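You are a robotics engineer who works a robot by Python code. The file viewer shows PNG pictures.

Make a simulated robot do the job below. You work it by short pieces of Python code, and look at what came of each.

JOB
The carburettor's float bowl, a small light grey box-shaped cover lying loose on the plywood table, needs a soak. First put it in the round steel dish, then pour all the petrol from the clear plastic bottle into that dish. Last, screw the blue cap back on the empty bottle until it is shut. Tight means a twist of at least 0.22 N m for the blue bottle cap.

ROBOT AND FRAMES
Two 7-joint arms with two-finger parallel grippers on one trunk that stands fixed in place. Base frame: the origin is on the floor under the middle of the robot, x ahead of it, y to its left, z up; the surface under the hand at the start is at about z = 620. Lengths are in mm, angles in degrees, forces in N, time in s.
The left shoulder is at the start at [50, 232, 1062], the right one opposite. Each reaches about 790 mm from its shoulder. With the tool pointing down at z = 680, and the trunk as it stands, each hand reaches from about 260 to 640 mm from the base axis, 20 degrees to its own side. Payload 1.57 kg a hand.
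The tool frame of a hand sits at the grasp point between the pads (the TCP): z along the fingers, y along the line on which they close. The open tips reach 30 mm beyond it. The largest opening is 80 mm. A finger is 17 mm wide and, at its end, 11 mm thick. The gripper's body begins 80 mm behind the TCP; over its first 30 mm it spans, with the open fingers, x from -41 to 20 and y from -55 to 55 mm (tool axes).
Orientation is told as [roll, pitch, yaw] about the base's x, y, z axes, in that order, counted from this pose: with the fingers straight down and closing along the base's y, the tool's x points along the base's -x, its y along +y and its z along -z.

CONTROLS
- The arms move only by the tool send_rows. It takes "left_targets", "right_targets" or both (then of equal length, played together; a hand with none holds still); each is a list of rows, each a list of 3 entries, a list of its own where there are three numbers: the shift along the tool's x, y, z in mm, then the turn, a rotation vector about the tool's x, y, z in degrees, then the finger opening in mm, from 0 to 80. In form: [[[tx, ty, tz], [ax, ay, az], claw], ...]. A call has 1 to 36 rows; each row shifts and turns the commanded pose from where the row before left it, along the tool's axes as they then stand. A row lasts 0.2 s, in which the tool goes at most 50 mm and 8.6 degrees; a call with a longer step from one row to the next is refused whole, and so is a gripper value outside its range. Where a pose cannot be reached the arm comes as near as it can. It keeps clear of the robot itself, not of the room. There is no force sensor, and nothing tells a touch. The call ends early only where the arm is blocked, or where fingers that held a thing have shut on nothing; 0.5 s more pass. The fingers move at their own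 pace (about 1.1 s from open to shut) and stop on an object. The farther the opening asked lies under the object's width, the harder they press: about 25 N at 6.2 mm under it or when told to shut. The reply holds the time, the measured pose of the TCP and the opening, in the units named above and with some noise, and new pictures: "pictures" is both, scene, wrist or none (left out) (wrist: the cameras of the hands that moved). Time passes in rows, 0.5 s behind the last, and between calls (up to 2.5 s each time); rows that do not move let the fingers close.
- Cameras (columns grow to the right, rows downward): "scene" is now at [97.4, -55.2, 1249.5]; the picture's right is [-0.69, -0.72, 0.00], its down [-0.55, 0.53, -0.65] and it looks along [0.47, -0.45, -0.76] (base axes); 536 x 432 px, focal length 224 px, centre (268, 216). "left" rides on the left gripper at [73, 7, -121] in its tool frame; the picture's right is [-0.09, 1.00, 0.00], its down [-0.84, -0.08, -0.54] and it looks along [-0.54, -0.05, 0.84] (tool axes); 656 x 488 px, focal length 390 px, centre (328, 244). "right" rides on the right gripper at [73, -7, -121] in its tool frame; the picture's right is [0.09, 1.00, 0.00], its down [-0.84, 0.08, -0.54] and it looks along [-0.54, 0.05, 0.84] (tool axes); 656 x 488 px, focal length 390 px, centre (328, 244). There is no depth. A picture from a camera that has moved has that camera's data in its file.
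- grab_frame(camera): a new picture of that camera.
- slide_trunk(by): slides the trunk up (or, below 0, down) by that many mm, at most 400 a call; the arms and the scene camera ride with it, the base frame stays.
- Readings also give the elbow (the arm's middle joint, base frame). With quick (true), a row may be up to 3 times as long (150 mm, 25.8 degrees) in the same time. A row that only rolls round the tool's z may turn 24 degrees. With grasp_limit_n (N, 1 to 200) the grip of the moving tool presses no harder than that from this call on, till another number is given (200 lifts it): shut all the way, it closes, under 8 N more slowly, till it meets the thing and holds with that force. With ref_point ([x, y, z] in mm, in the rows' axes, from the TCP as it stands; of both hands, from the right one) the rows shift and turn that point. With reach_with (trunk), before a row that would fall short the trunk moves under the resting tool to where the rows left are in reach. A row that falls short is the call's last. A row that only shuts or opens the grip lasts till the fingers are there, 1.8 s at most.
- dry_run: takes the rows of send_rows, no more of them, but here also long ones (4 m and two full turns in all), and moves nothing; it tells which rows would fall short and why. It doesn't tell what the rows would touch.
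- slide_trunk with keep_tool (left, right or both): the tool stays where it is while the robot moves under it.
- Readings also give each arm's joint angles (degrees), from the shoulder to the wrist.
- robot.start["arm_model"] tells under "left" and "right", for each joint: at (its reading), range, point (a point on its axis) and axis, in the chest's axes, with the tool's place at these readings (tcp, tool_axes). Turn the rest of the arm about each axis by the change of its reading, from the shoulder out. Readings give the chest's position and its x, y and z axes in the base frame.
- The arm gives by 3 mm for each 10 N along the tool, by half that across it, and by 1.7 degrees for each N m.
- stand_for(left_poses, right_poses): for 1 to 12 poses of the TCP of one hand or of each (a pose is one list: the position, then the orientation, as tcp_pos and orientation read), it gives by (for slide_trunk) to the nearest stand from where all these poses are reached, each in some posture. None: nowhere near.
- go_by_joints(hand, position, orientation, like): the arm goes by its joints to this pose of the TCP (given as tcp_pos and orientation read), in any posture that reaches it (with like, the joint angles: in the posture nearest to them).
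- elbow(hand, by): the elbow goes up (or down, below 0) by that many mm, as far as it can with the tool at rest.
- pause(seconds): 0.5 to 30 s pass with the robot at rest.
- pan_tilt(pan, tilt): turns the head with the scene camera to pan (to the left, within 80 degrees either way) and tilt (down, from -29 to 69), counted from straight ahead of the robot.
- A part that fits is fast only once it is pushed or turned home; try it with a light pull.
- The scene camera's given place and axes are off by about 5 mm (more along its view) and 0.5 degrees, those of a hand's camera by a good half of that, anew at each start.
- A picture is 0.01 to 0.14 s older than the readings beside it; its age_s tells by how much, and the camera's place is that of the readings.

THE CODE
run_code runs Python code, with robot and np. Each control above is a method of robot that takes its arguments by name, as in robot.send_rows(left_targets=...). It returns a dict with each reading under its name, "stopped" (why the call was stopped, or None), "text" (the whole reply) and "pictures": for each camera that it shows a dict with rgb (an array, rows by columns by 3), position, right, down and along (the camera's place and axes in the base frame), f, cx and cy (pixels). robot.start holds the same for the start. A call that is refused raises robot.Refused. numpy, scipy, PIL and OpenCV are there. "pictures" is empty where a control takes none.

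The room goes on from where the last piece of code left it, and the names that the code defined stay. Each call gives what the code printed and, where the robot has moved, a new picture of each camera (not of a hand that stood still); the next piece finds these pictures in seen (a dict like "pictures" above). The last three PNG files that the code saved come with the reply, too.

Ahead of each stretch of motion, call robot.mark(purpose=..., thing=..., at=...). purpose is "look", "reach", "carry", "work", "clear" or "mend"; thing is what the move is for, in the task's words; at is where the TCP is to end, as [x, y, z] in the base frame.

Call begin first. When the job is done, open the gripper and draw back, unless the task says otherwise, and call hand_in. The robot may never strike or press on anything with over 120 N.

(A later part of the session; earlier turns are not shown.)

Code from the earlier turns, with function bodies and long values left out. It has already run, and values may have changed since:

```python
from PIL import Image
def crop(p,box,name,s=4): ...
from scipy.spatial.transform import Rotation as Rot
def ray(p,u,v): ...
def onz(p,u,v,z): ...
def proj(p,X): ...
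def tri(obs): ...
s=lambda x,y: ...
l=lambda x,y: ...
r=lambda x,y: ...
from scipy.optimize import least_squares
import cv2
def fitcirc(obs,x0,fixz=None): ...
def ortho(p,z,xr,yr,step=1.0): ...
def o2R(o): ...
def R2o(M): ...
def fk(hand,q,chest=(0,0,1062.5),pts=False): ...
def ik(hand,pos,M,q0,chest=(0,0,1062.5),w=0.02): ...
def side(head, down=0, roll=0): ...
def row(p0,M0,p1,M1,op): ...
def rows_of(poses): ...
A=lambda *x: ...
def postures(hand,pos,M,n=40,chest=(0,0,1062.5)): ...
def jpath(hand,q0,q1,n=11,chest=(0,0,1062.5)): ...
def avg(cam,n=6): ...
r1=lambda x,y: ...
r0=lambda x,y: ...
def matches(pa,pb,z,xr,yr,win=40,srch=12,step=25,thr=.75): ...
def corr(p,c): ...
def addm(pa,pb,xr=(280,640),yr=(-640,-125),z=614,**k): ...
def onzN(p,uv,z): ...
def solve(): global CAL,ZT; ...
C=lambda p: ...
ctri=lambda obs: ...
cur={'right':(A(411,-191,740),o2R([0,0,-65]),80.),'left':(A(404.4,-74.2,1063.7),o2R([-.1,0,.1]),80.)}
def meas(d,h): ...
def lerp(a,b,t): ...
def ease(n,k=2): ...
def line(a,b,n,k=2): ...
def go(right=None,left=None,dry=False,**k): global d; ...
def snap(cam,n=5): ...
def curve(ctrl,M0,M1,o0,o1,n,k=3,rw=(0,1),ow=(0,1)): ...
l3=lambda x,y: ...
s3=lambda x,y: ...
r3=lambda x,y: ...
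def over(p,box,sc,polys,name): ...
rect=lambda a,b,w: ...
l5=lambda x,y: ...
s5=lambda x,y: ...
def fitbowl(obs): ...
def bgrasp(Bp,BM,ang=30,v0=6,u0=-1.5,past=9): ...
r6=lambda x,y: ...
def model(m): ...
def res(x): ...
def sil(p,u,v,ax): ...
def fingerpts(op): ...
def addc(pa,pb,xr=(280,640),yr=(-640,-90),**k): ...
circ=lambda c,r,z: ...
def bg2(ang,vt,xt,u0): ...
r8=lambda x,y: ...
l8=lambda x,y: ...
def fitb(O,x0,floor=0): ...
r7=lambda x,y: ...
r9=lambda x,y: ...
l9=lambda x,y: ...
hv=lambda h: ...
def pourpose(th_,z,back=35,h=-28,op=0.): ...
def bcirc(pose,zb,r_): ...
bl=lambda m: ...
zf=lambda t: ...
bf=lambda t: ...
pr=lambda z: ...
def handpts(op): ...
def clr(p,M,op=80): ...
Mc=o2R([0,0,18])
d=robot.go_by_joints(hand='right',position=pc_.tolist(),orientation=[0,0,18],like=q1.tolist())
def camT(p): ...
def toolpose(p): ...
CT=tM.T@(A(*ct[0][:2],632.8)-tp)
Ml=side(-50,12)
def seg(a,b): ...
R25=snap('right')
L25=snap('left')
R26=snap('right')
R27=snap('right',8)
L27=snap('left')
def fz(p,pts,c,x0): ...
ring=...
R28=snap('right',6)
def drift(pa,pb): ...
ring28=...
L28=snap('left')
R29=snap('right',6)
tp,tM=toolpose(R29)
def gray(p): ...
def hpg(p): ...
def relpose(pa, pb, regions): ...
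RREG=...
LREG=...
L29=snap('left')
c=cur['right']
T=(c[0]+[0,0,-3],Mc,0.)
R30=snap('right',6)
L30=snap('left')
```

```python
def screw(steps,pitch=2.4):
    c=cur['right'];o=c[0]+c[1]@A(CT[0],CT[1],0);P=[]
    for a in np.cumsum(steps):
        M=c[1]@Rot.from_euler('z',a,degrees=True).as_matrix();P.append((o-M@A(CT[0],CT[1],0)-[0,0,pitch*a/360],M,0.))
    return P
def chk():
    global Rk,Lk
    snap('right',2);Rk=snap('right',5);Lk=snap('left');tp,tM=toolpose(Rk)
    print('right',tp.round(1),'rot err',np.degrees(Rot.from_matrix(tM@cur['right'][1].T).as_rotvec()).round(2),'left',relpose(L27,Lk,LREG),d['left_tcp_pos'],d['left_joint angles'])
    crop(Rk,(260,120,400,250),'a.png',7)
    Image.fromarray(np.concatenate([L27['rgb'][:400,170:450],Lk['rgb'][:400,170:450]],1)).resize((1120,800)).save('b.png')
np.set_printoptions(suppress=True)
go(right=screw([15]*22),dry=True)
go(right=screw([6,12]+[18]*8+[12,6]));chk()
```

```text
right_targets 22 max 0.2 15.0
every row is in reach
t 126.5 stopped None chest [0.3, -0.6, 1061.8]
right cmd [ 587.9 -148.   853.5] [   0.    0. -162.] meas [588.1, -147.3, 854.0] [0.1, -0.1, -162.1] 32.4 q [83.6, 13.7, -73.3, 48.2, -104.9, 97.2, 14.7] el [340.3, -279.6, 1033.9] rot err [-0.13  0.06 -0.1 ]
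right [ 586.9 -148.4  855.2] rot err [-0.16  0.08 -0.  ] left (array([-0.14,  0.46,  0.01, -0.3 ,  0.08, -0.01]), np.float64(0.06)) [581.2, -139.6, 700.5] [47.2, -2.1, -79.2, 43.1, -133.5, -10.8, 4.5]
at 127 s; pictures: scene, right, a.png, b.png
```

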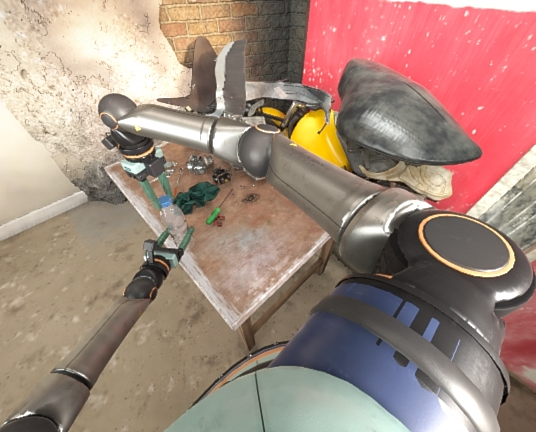

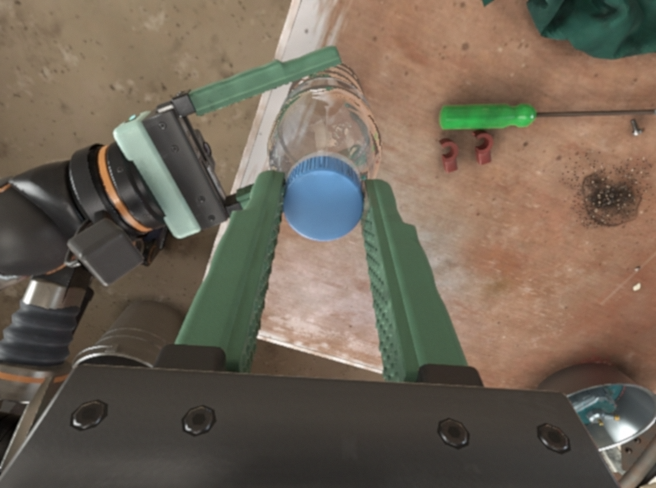

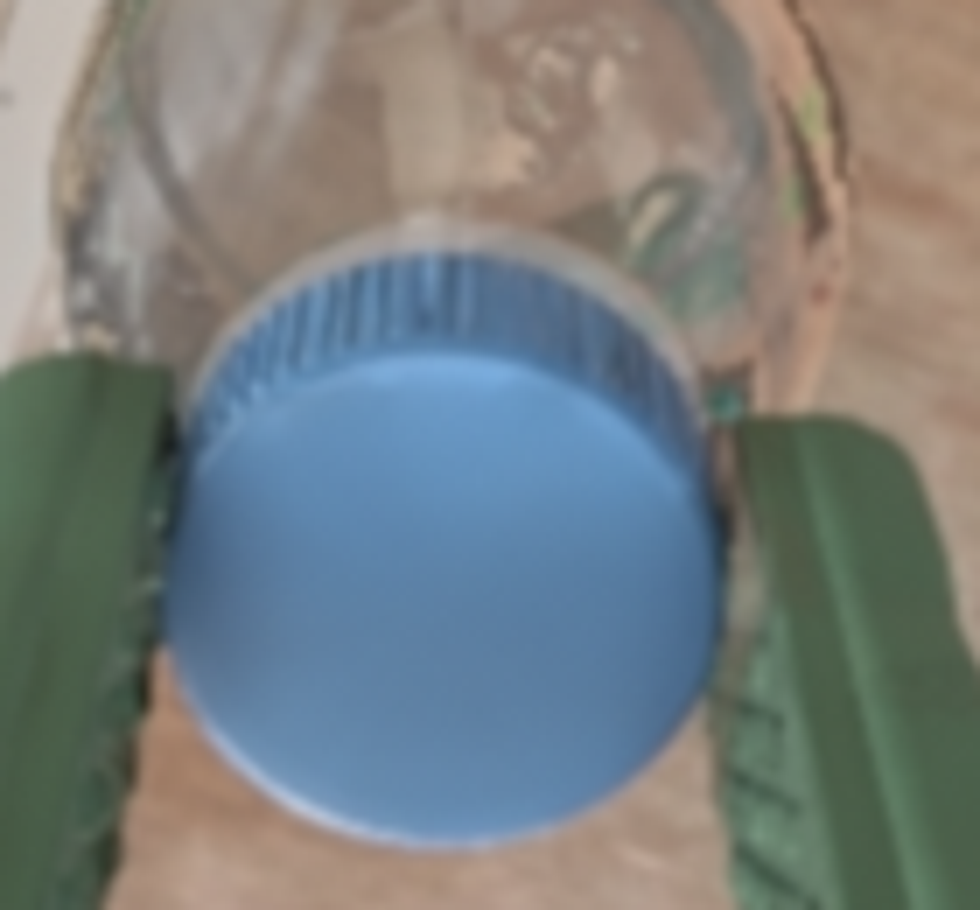

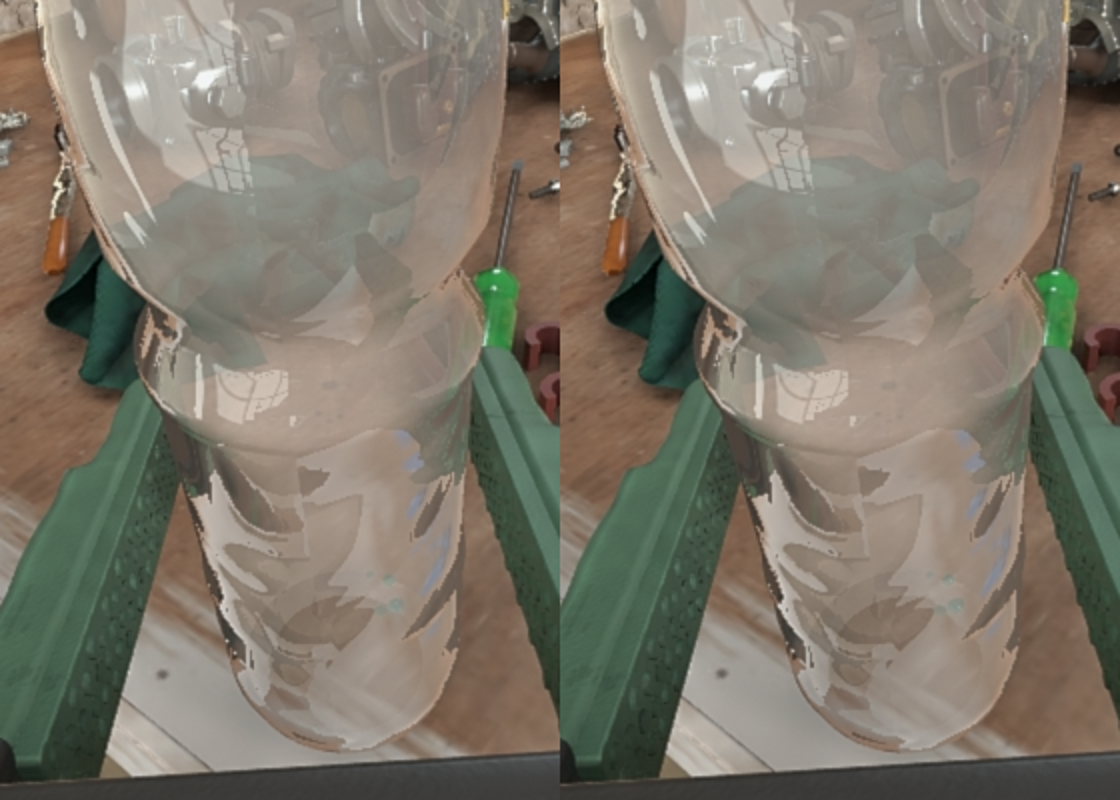

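```python
go(right=screw([6,12,18,18,18,14,9,5],3));chk()
```

```text
t 131.7 stopped None chest [0.4, -0.6, 1061.8]
right cmd [ 587.8 -149.3  852.7] [ 0.  0. 98.] meas [586.7, -148.1, 853.8] [0.3, 0.3, 98.7] 32.4 q [81.7, 13.6, -68.9, 48.9, -109.0, 99.1, 113.8] el [341.3, -285.8, 1027.4] rot err [-0.34  0.25  0.7 ]
right [ 586.7 -146.9  853.1] rot err [-0.2   0.15  0.52] left (array([-1.43,  0.84,  0.07, -0.25,  0.16, -0.72]), np.float64(0.08)) [579.7, -139.3, 700.3] [47.9, -1.7, -80.9, 43.4, -133.4, -11.3, 6.0]
at 132 s; pictures: scene, right, a.png, b.png
```

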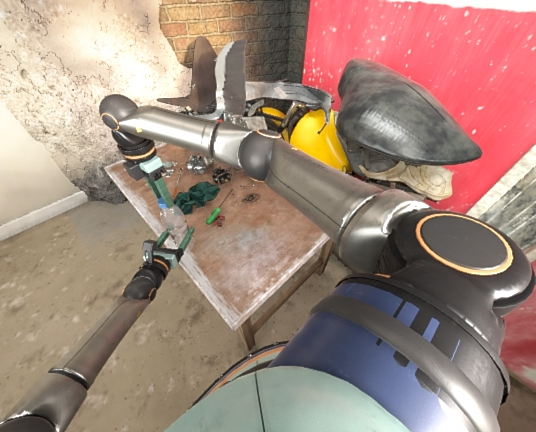

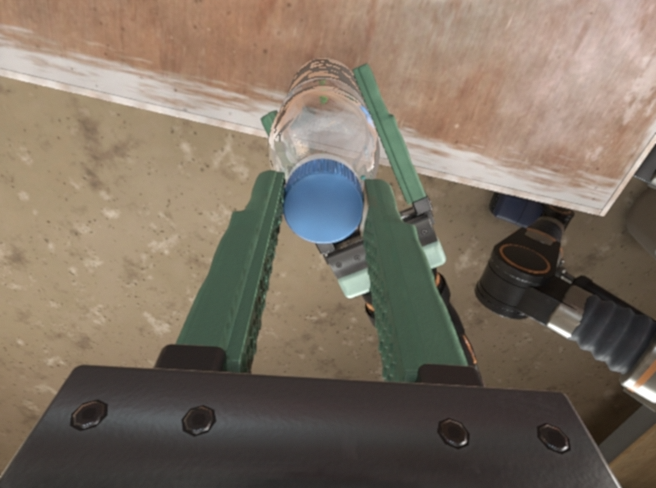

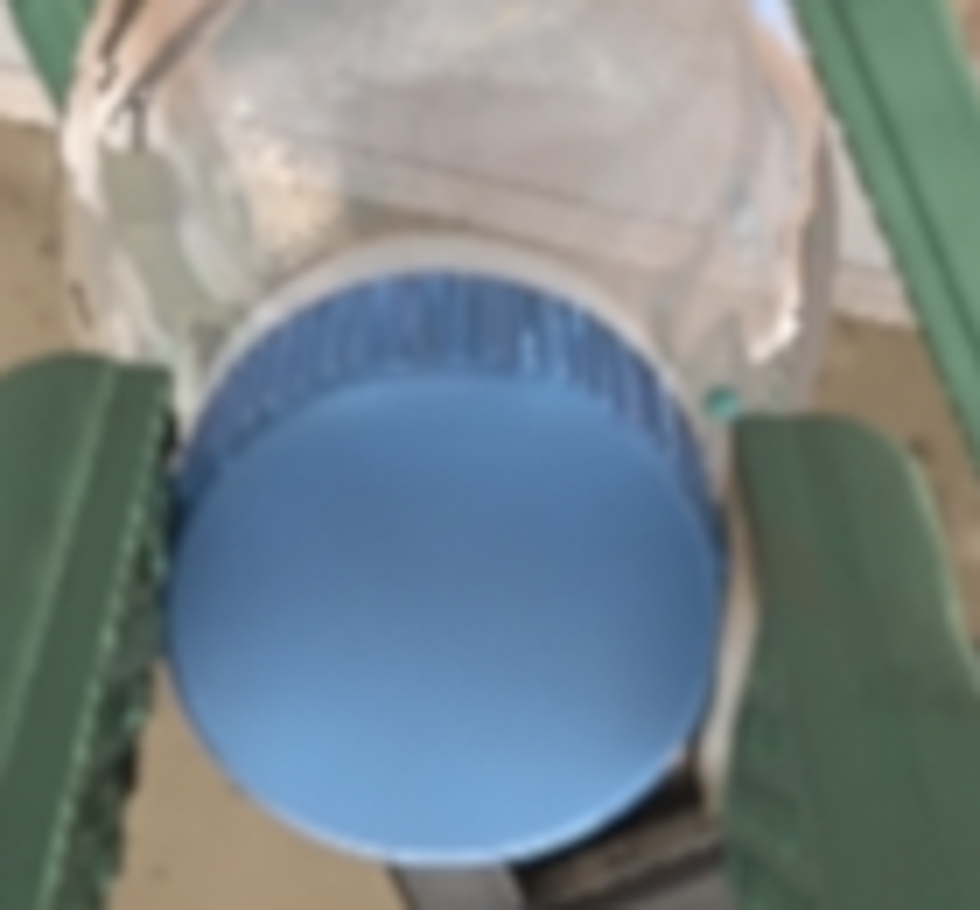

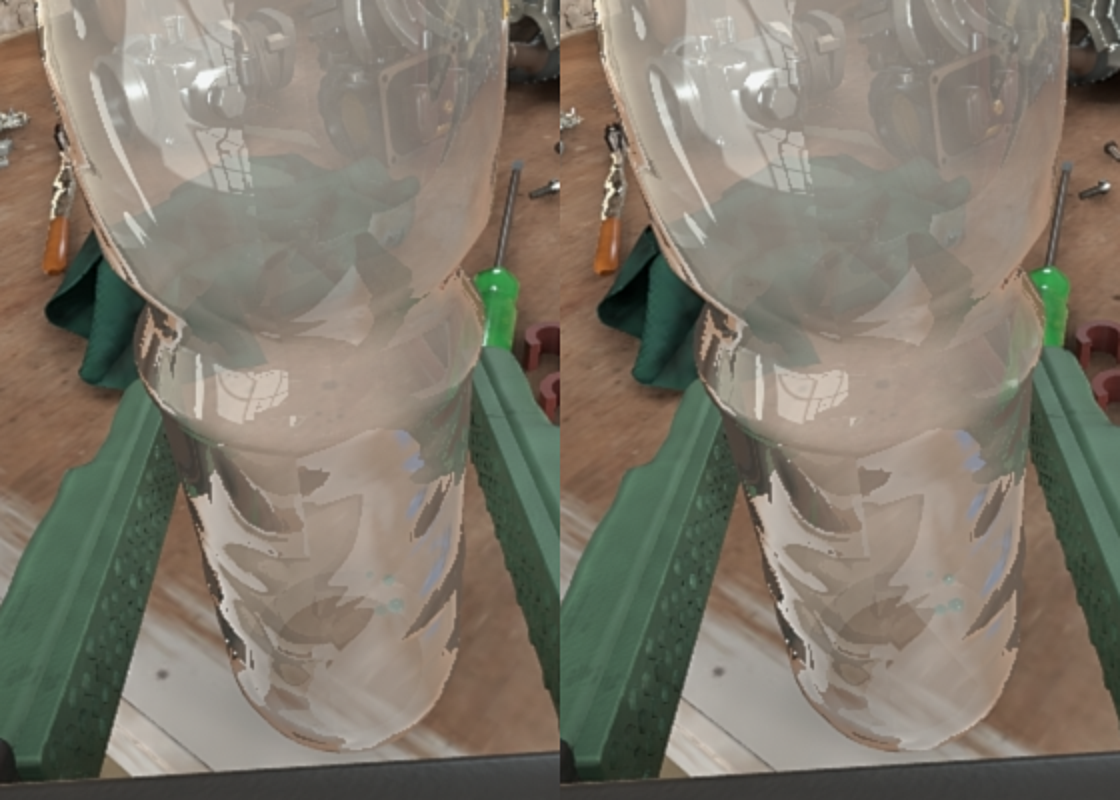

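```python
R31,L31=Rk,Lk
c=cur['right']
go(right=[c]+screw([3,4,4,3],0),grasp_limit_n=19);chk()
print(d['left_orientation'],np.degrees(Rot.from_matrix(toolpose(Lk)[1]@toolpose(L27)[1].T).as_rotvec()).round(2))
```

```text
t 136.2 stopped None chest [0.4, -0.7, 1061.8]
right cmd [ 587.6 -149.4  852.7] [ 0.  0. 84.] meas [586.9, -148.3, 853.4] [0.2, 0.1, 85.1] 32.3 q [81.4, 13.5, -68.0, 48.8, -109.5, 99.4, 127.0] el [338.4, -284.5, 1025.8] rot err [-0.08  0.21  1.1 ]
right [ 586.  -148.1  853.7] rot err [-0.06  0.36  0.92] left (array([-1.26,  0.48,  0.03, -0.11,  0.33, -0.79]), np.float64(0.07)) [579.8, -139.5, 700.3] [48.2, -1.6, -81.3, 43.5, -133.3, -11.0, 6.4]
[2.3, 77.8, 131.5] [-0.23  0.39 -0.92]
at 137 s; pictures: scene, right, a.png, b.png
```

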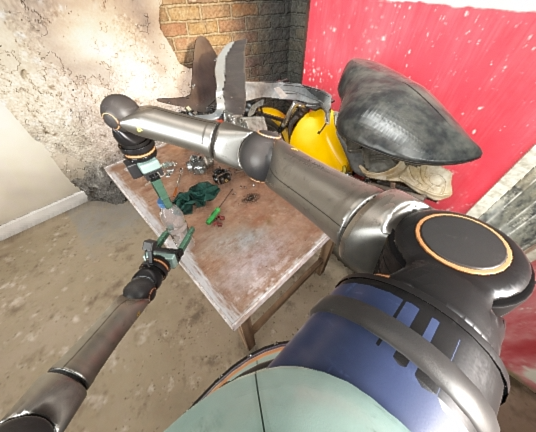

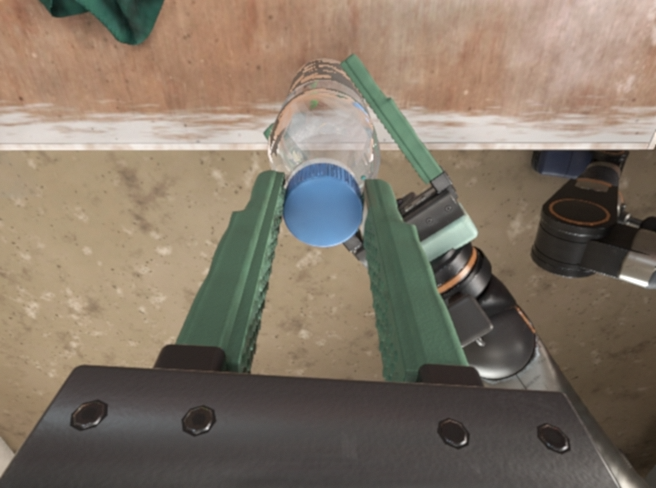

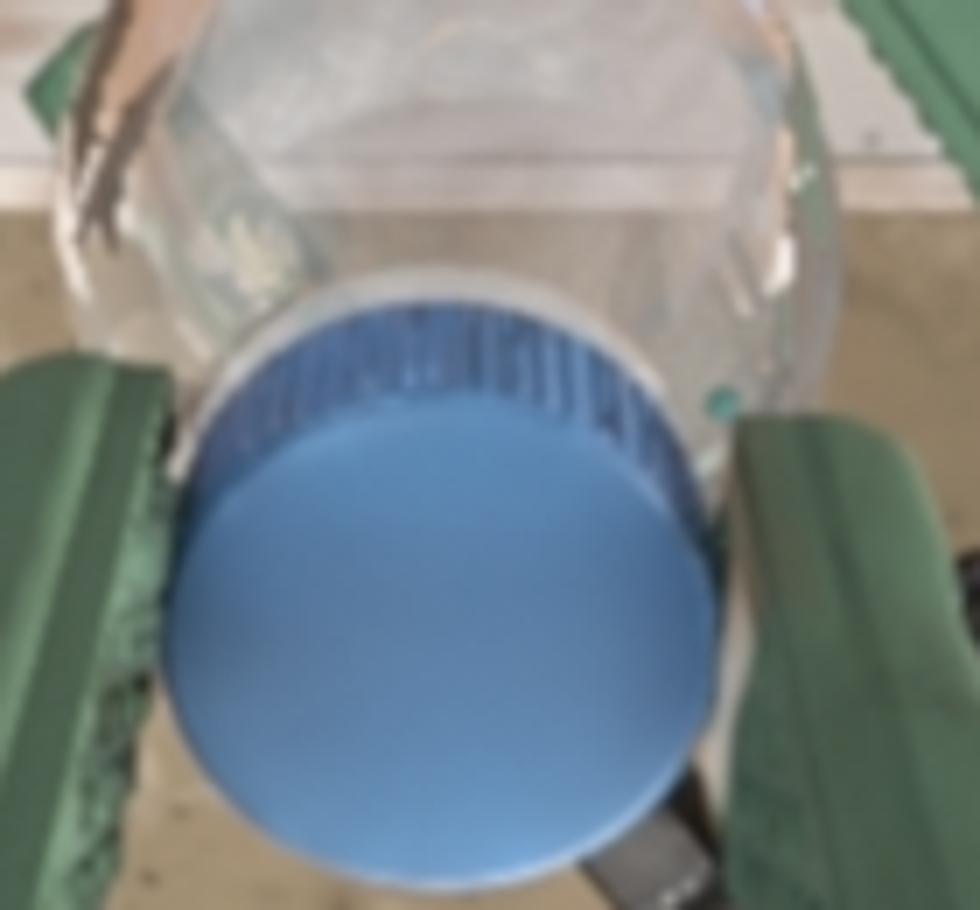

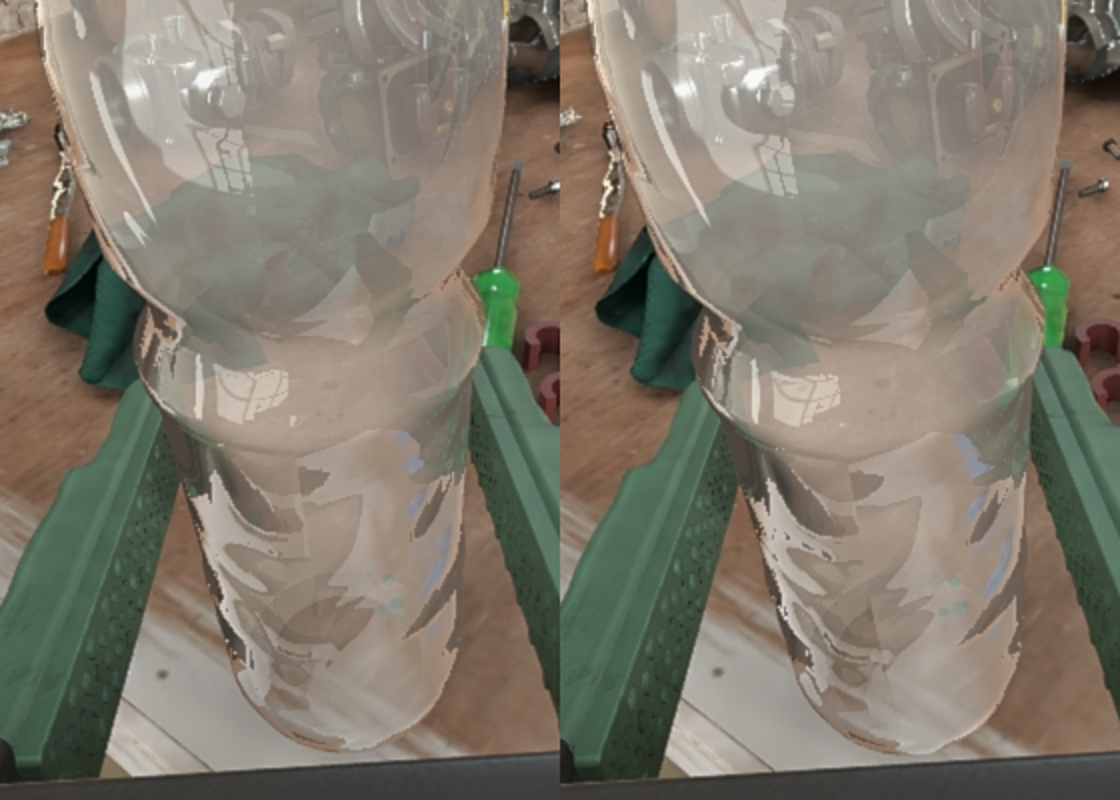

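```python
c=cur['right'];e_=A(500,-270,925)
P=[(c[0],c[1],60.)]+curve([c[0],c[0]+[0,0,65],e_],c[1],c[1],60,80,8,k=3,ow=(.2,.4))
go(right=P,dry=True)
robot.mark(purpose='clear',thing='blue cap',at=e_.tolist())
go(right=P)
c=cur['left'];e2=c[0]-Ml[:,2]*145+[0,0,78]
P=[(c[0],c[1],80.)]+curve([c[0],c[0]-Ml[:,2]*80,e2],c[1],c[1],80,80,10,k=4)
go(left=P,dry=True)
robot.mark(purpose='clear',thing='clear plastic bottle',at=e2.round(0).tolist())
go(left=P)
L33=snap('left');S33=snap('scene',8);R33=snap('right')
crop(L33,(270,5,390,105),'a.png',8);crop(S33,(90,110,380,350),'b.png',4)
```

```text
right_targets 9 max 36.2 0.0
every row is in reach
t 142.3 stopped None chest [0.5, -0.6, 1062.6]
right cmd [ 500. -270.  925.] [ 0.  0. 84.] meas [501.0, -270.0, 925.0] [-0.1, -0.1, 84.0] 80.1 q [89.3, 45.0, -75.0, 84.1, -92.1, 104.3, 134.9] el [273.3, -425.5, 1064.9] rot err [ 0.09 -0.11 -0.  ]
left_targets 11 max 30.4 0.0
every row is in reach
t 145.7 stopped None chest [0.5, -0.6, 1062.6]
left cmd [489.7 -33.  808.7] [ -0.  78. 130.] meas [489.0, -33.1, 806.8] [0.0, 78.0, 130.2] 79.8 q [19.7, 20.8, -43.6, 104.2, -144.3, 25.3, -6.5] el [160.5, 326.2, 803.5] rot err [0.  0.  0.2]
at 147 s; pictures: scene, right, left, a.png, b.png
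```

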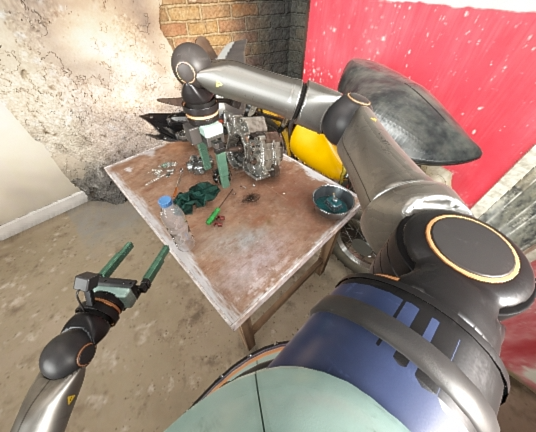

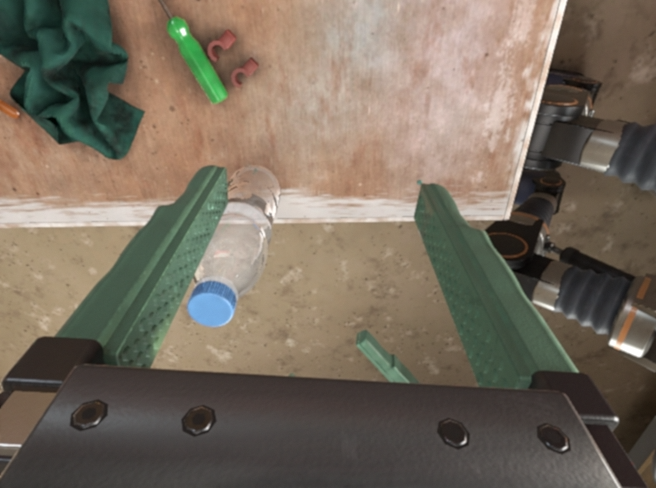

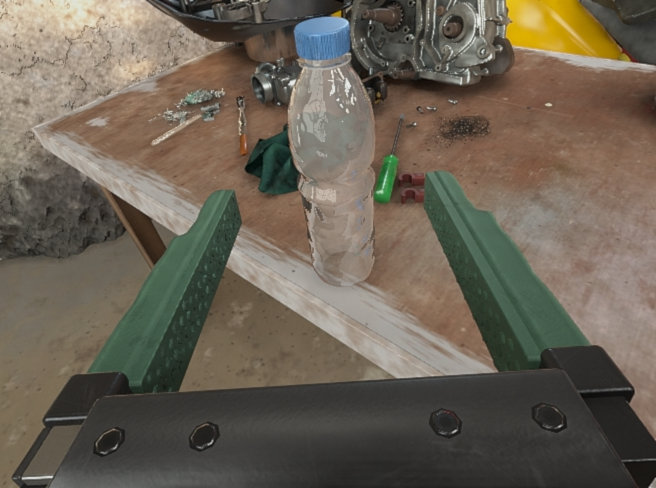

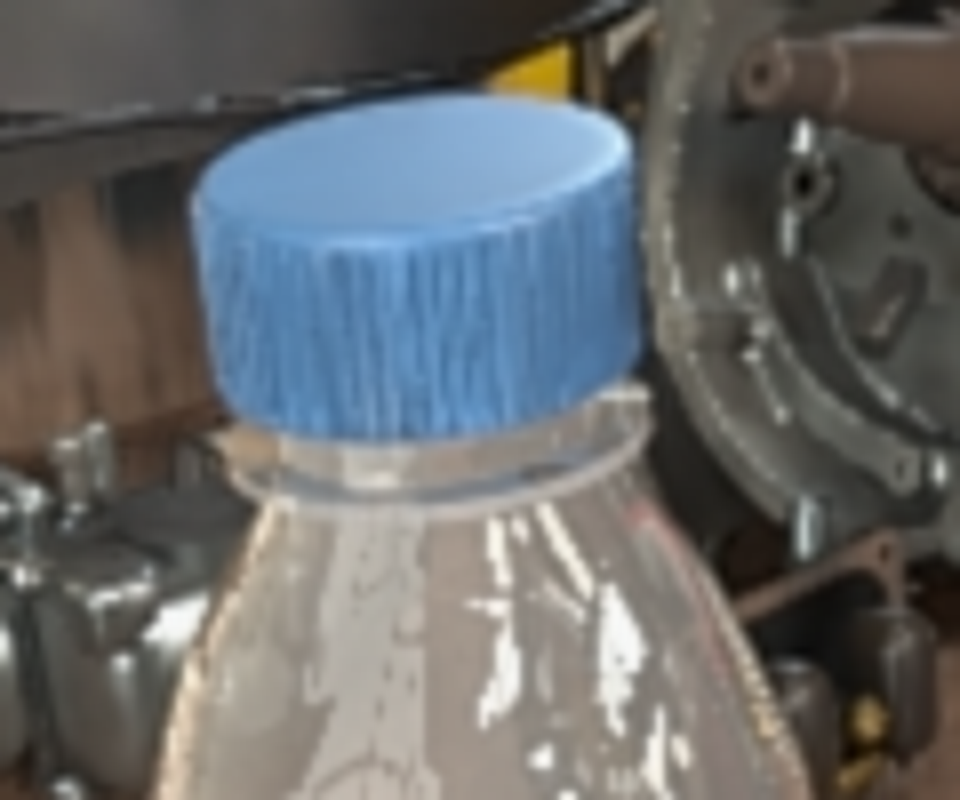

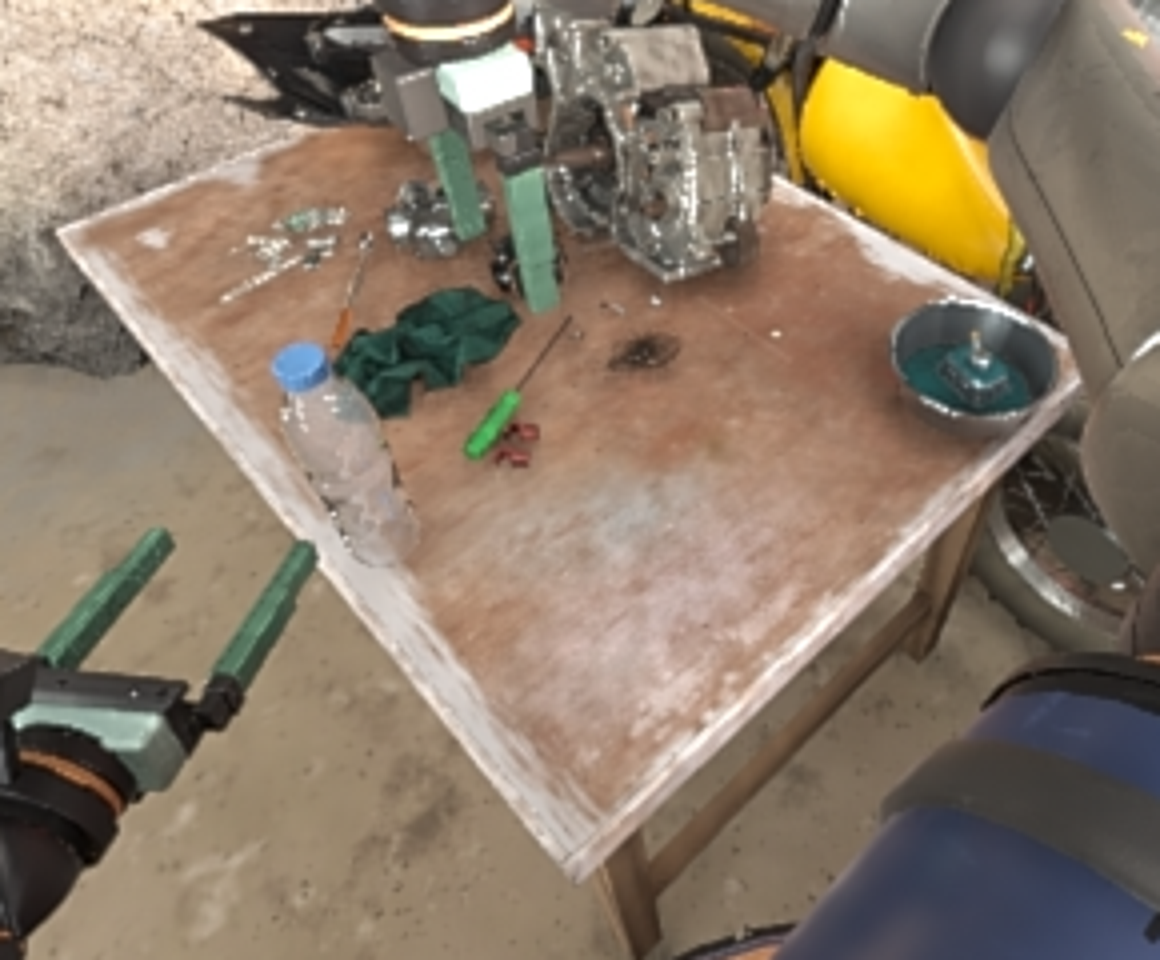

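Request:
hand_in()

```text
Handed in.
```

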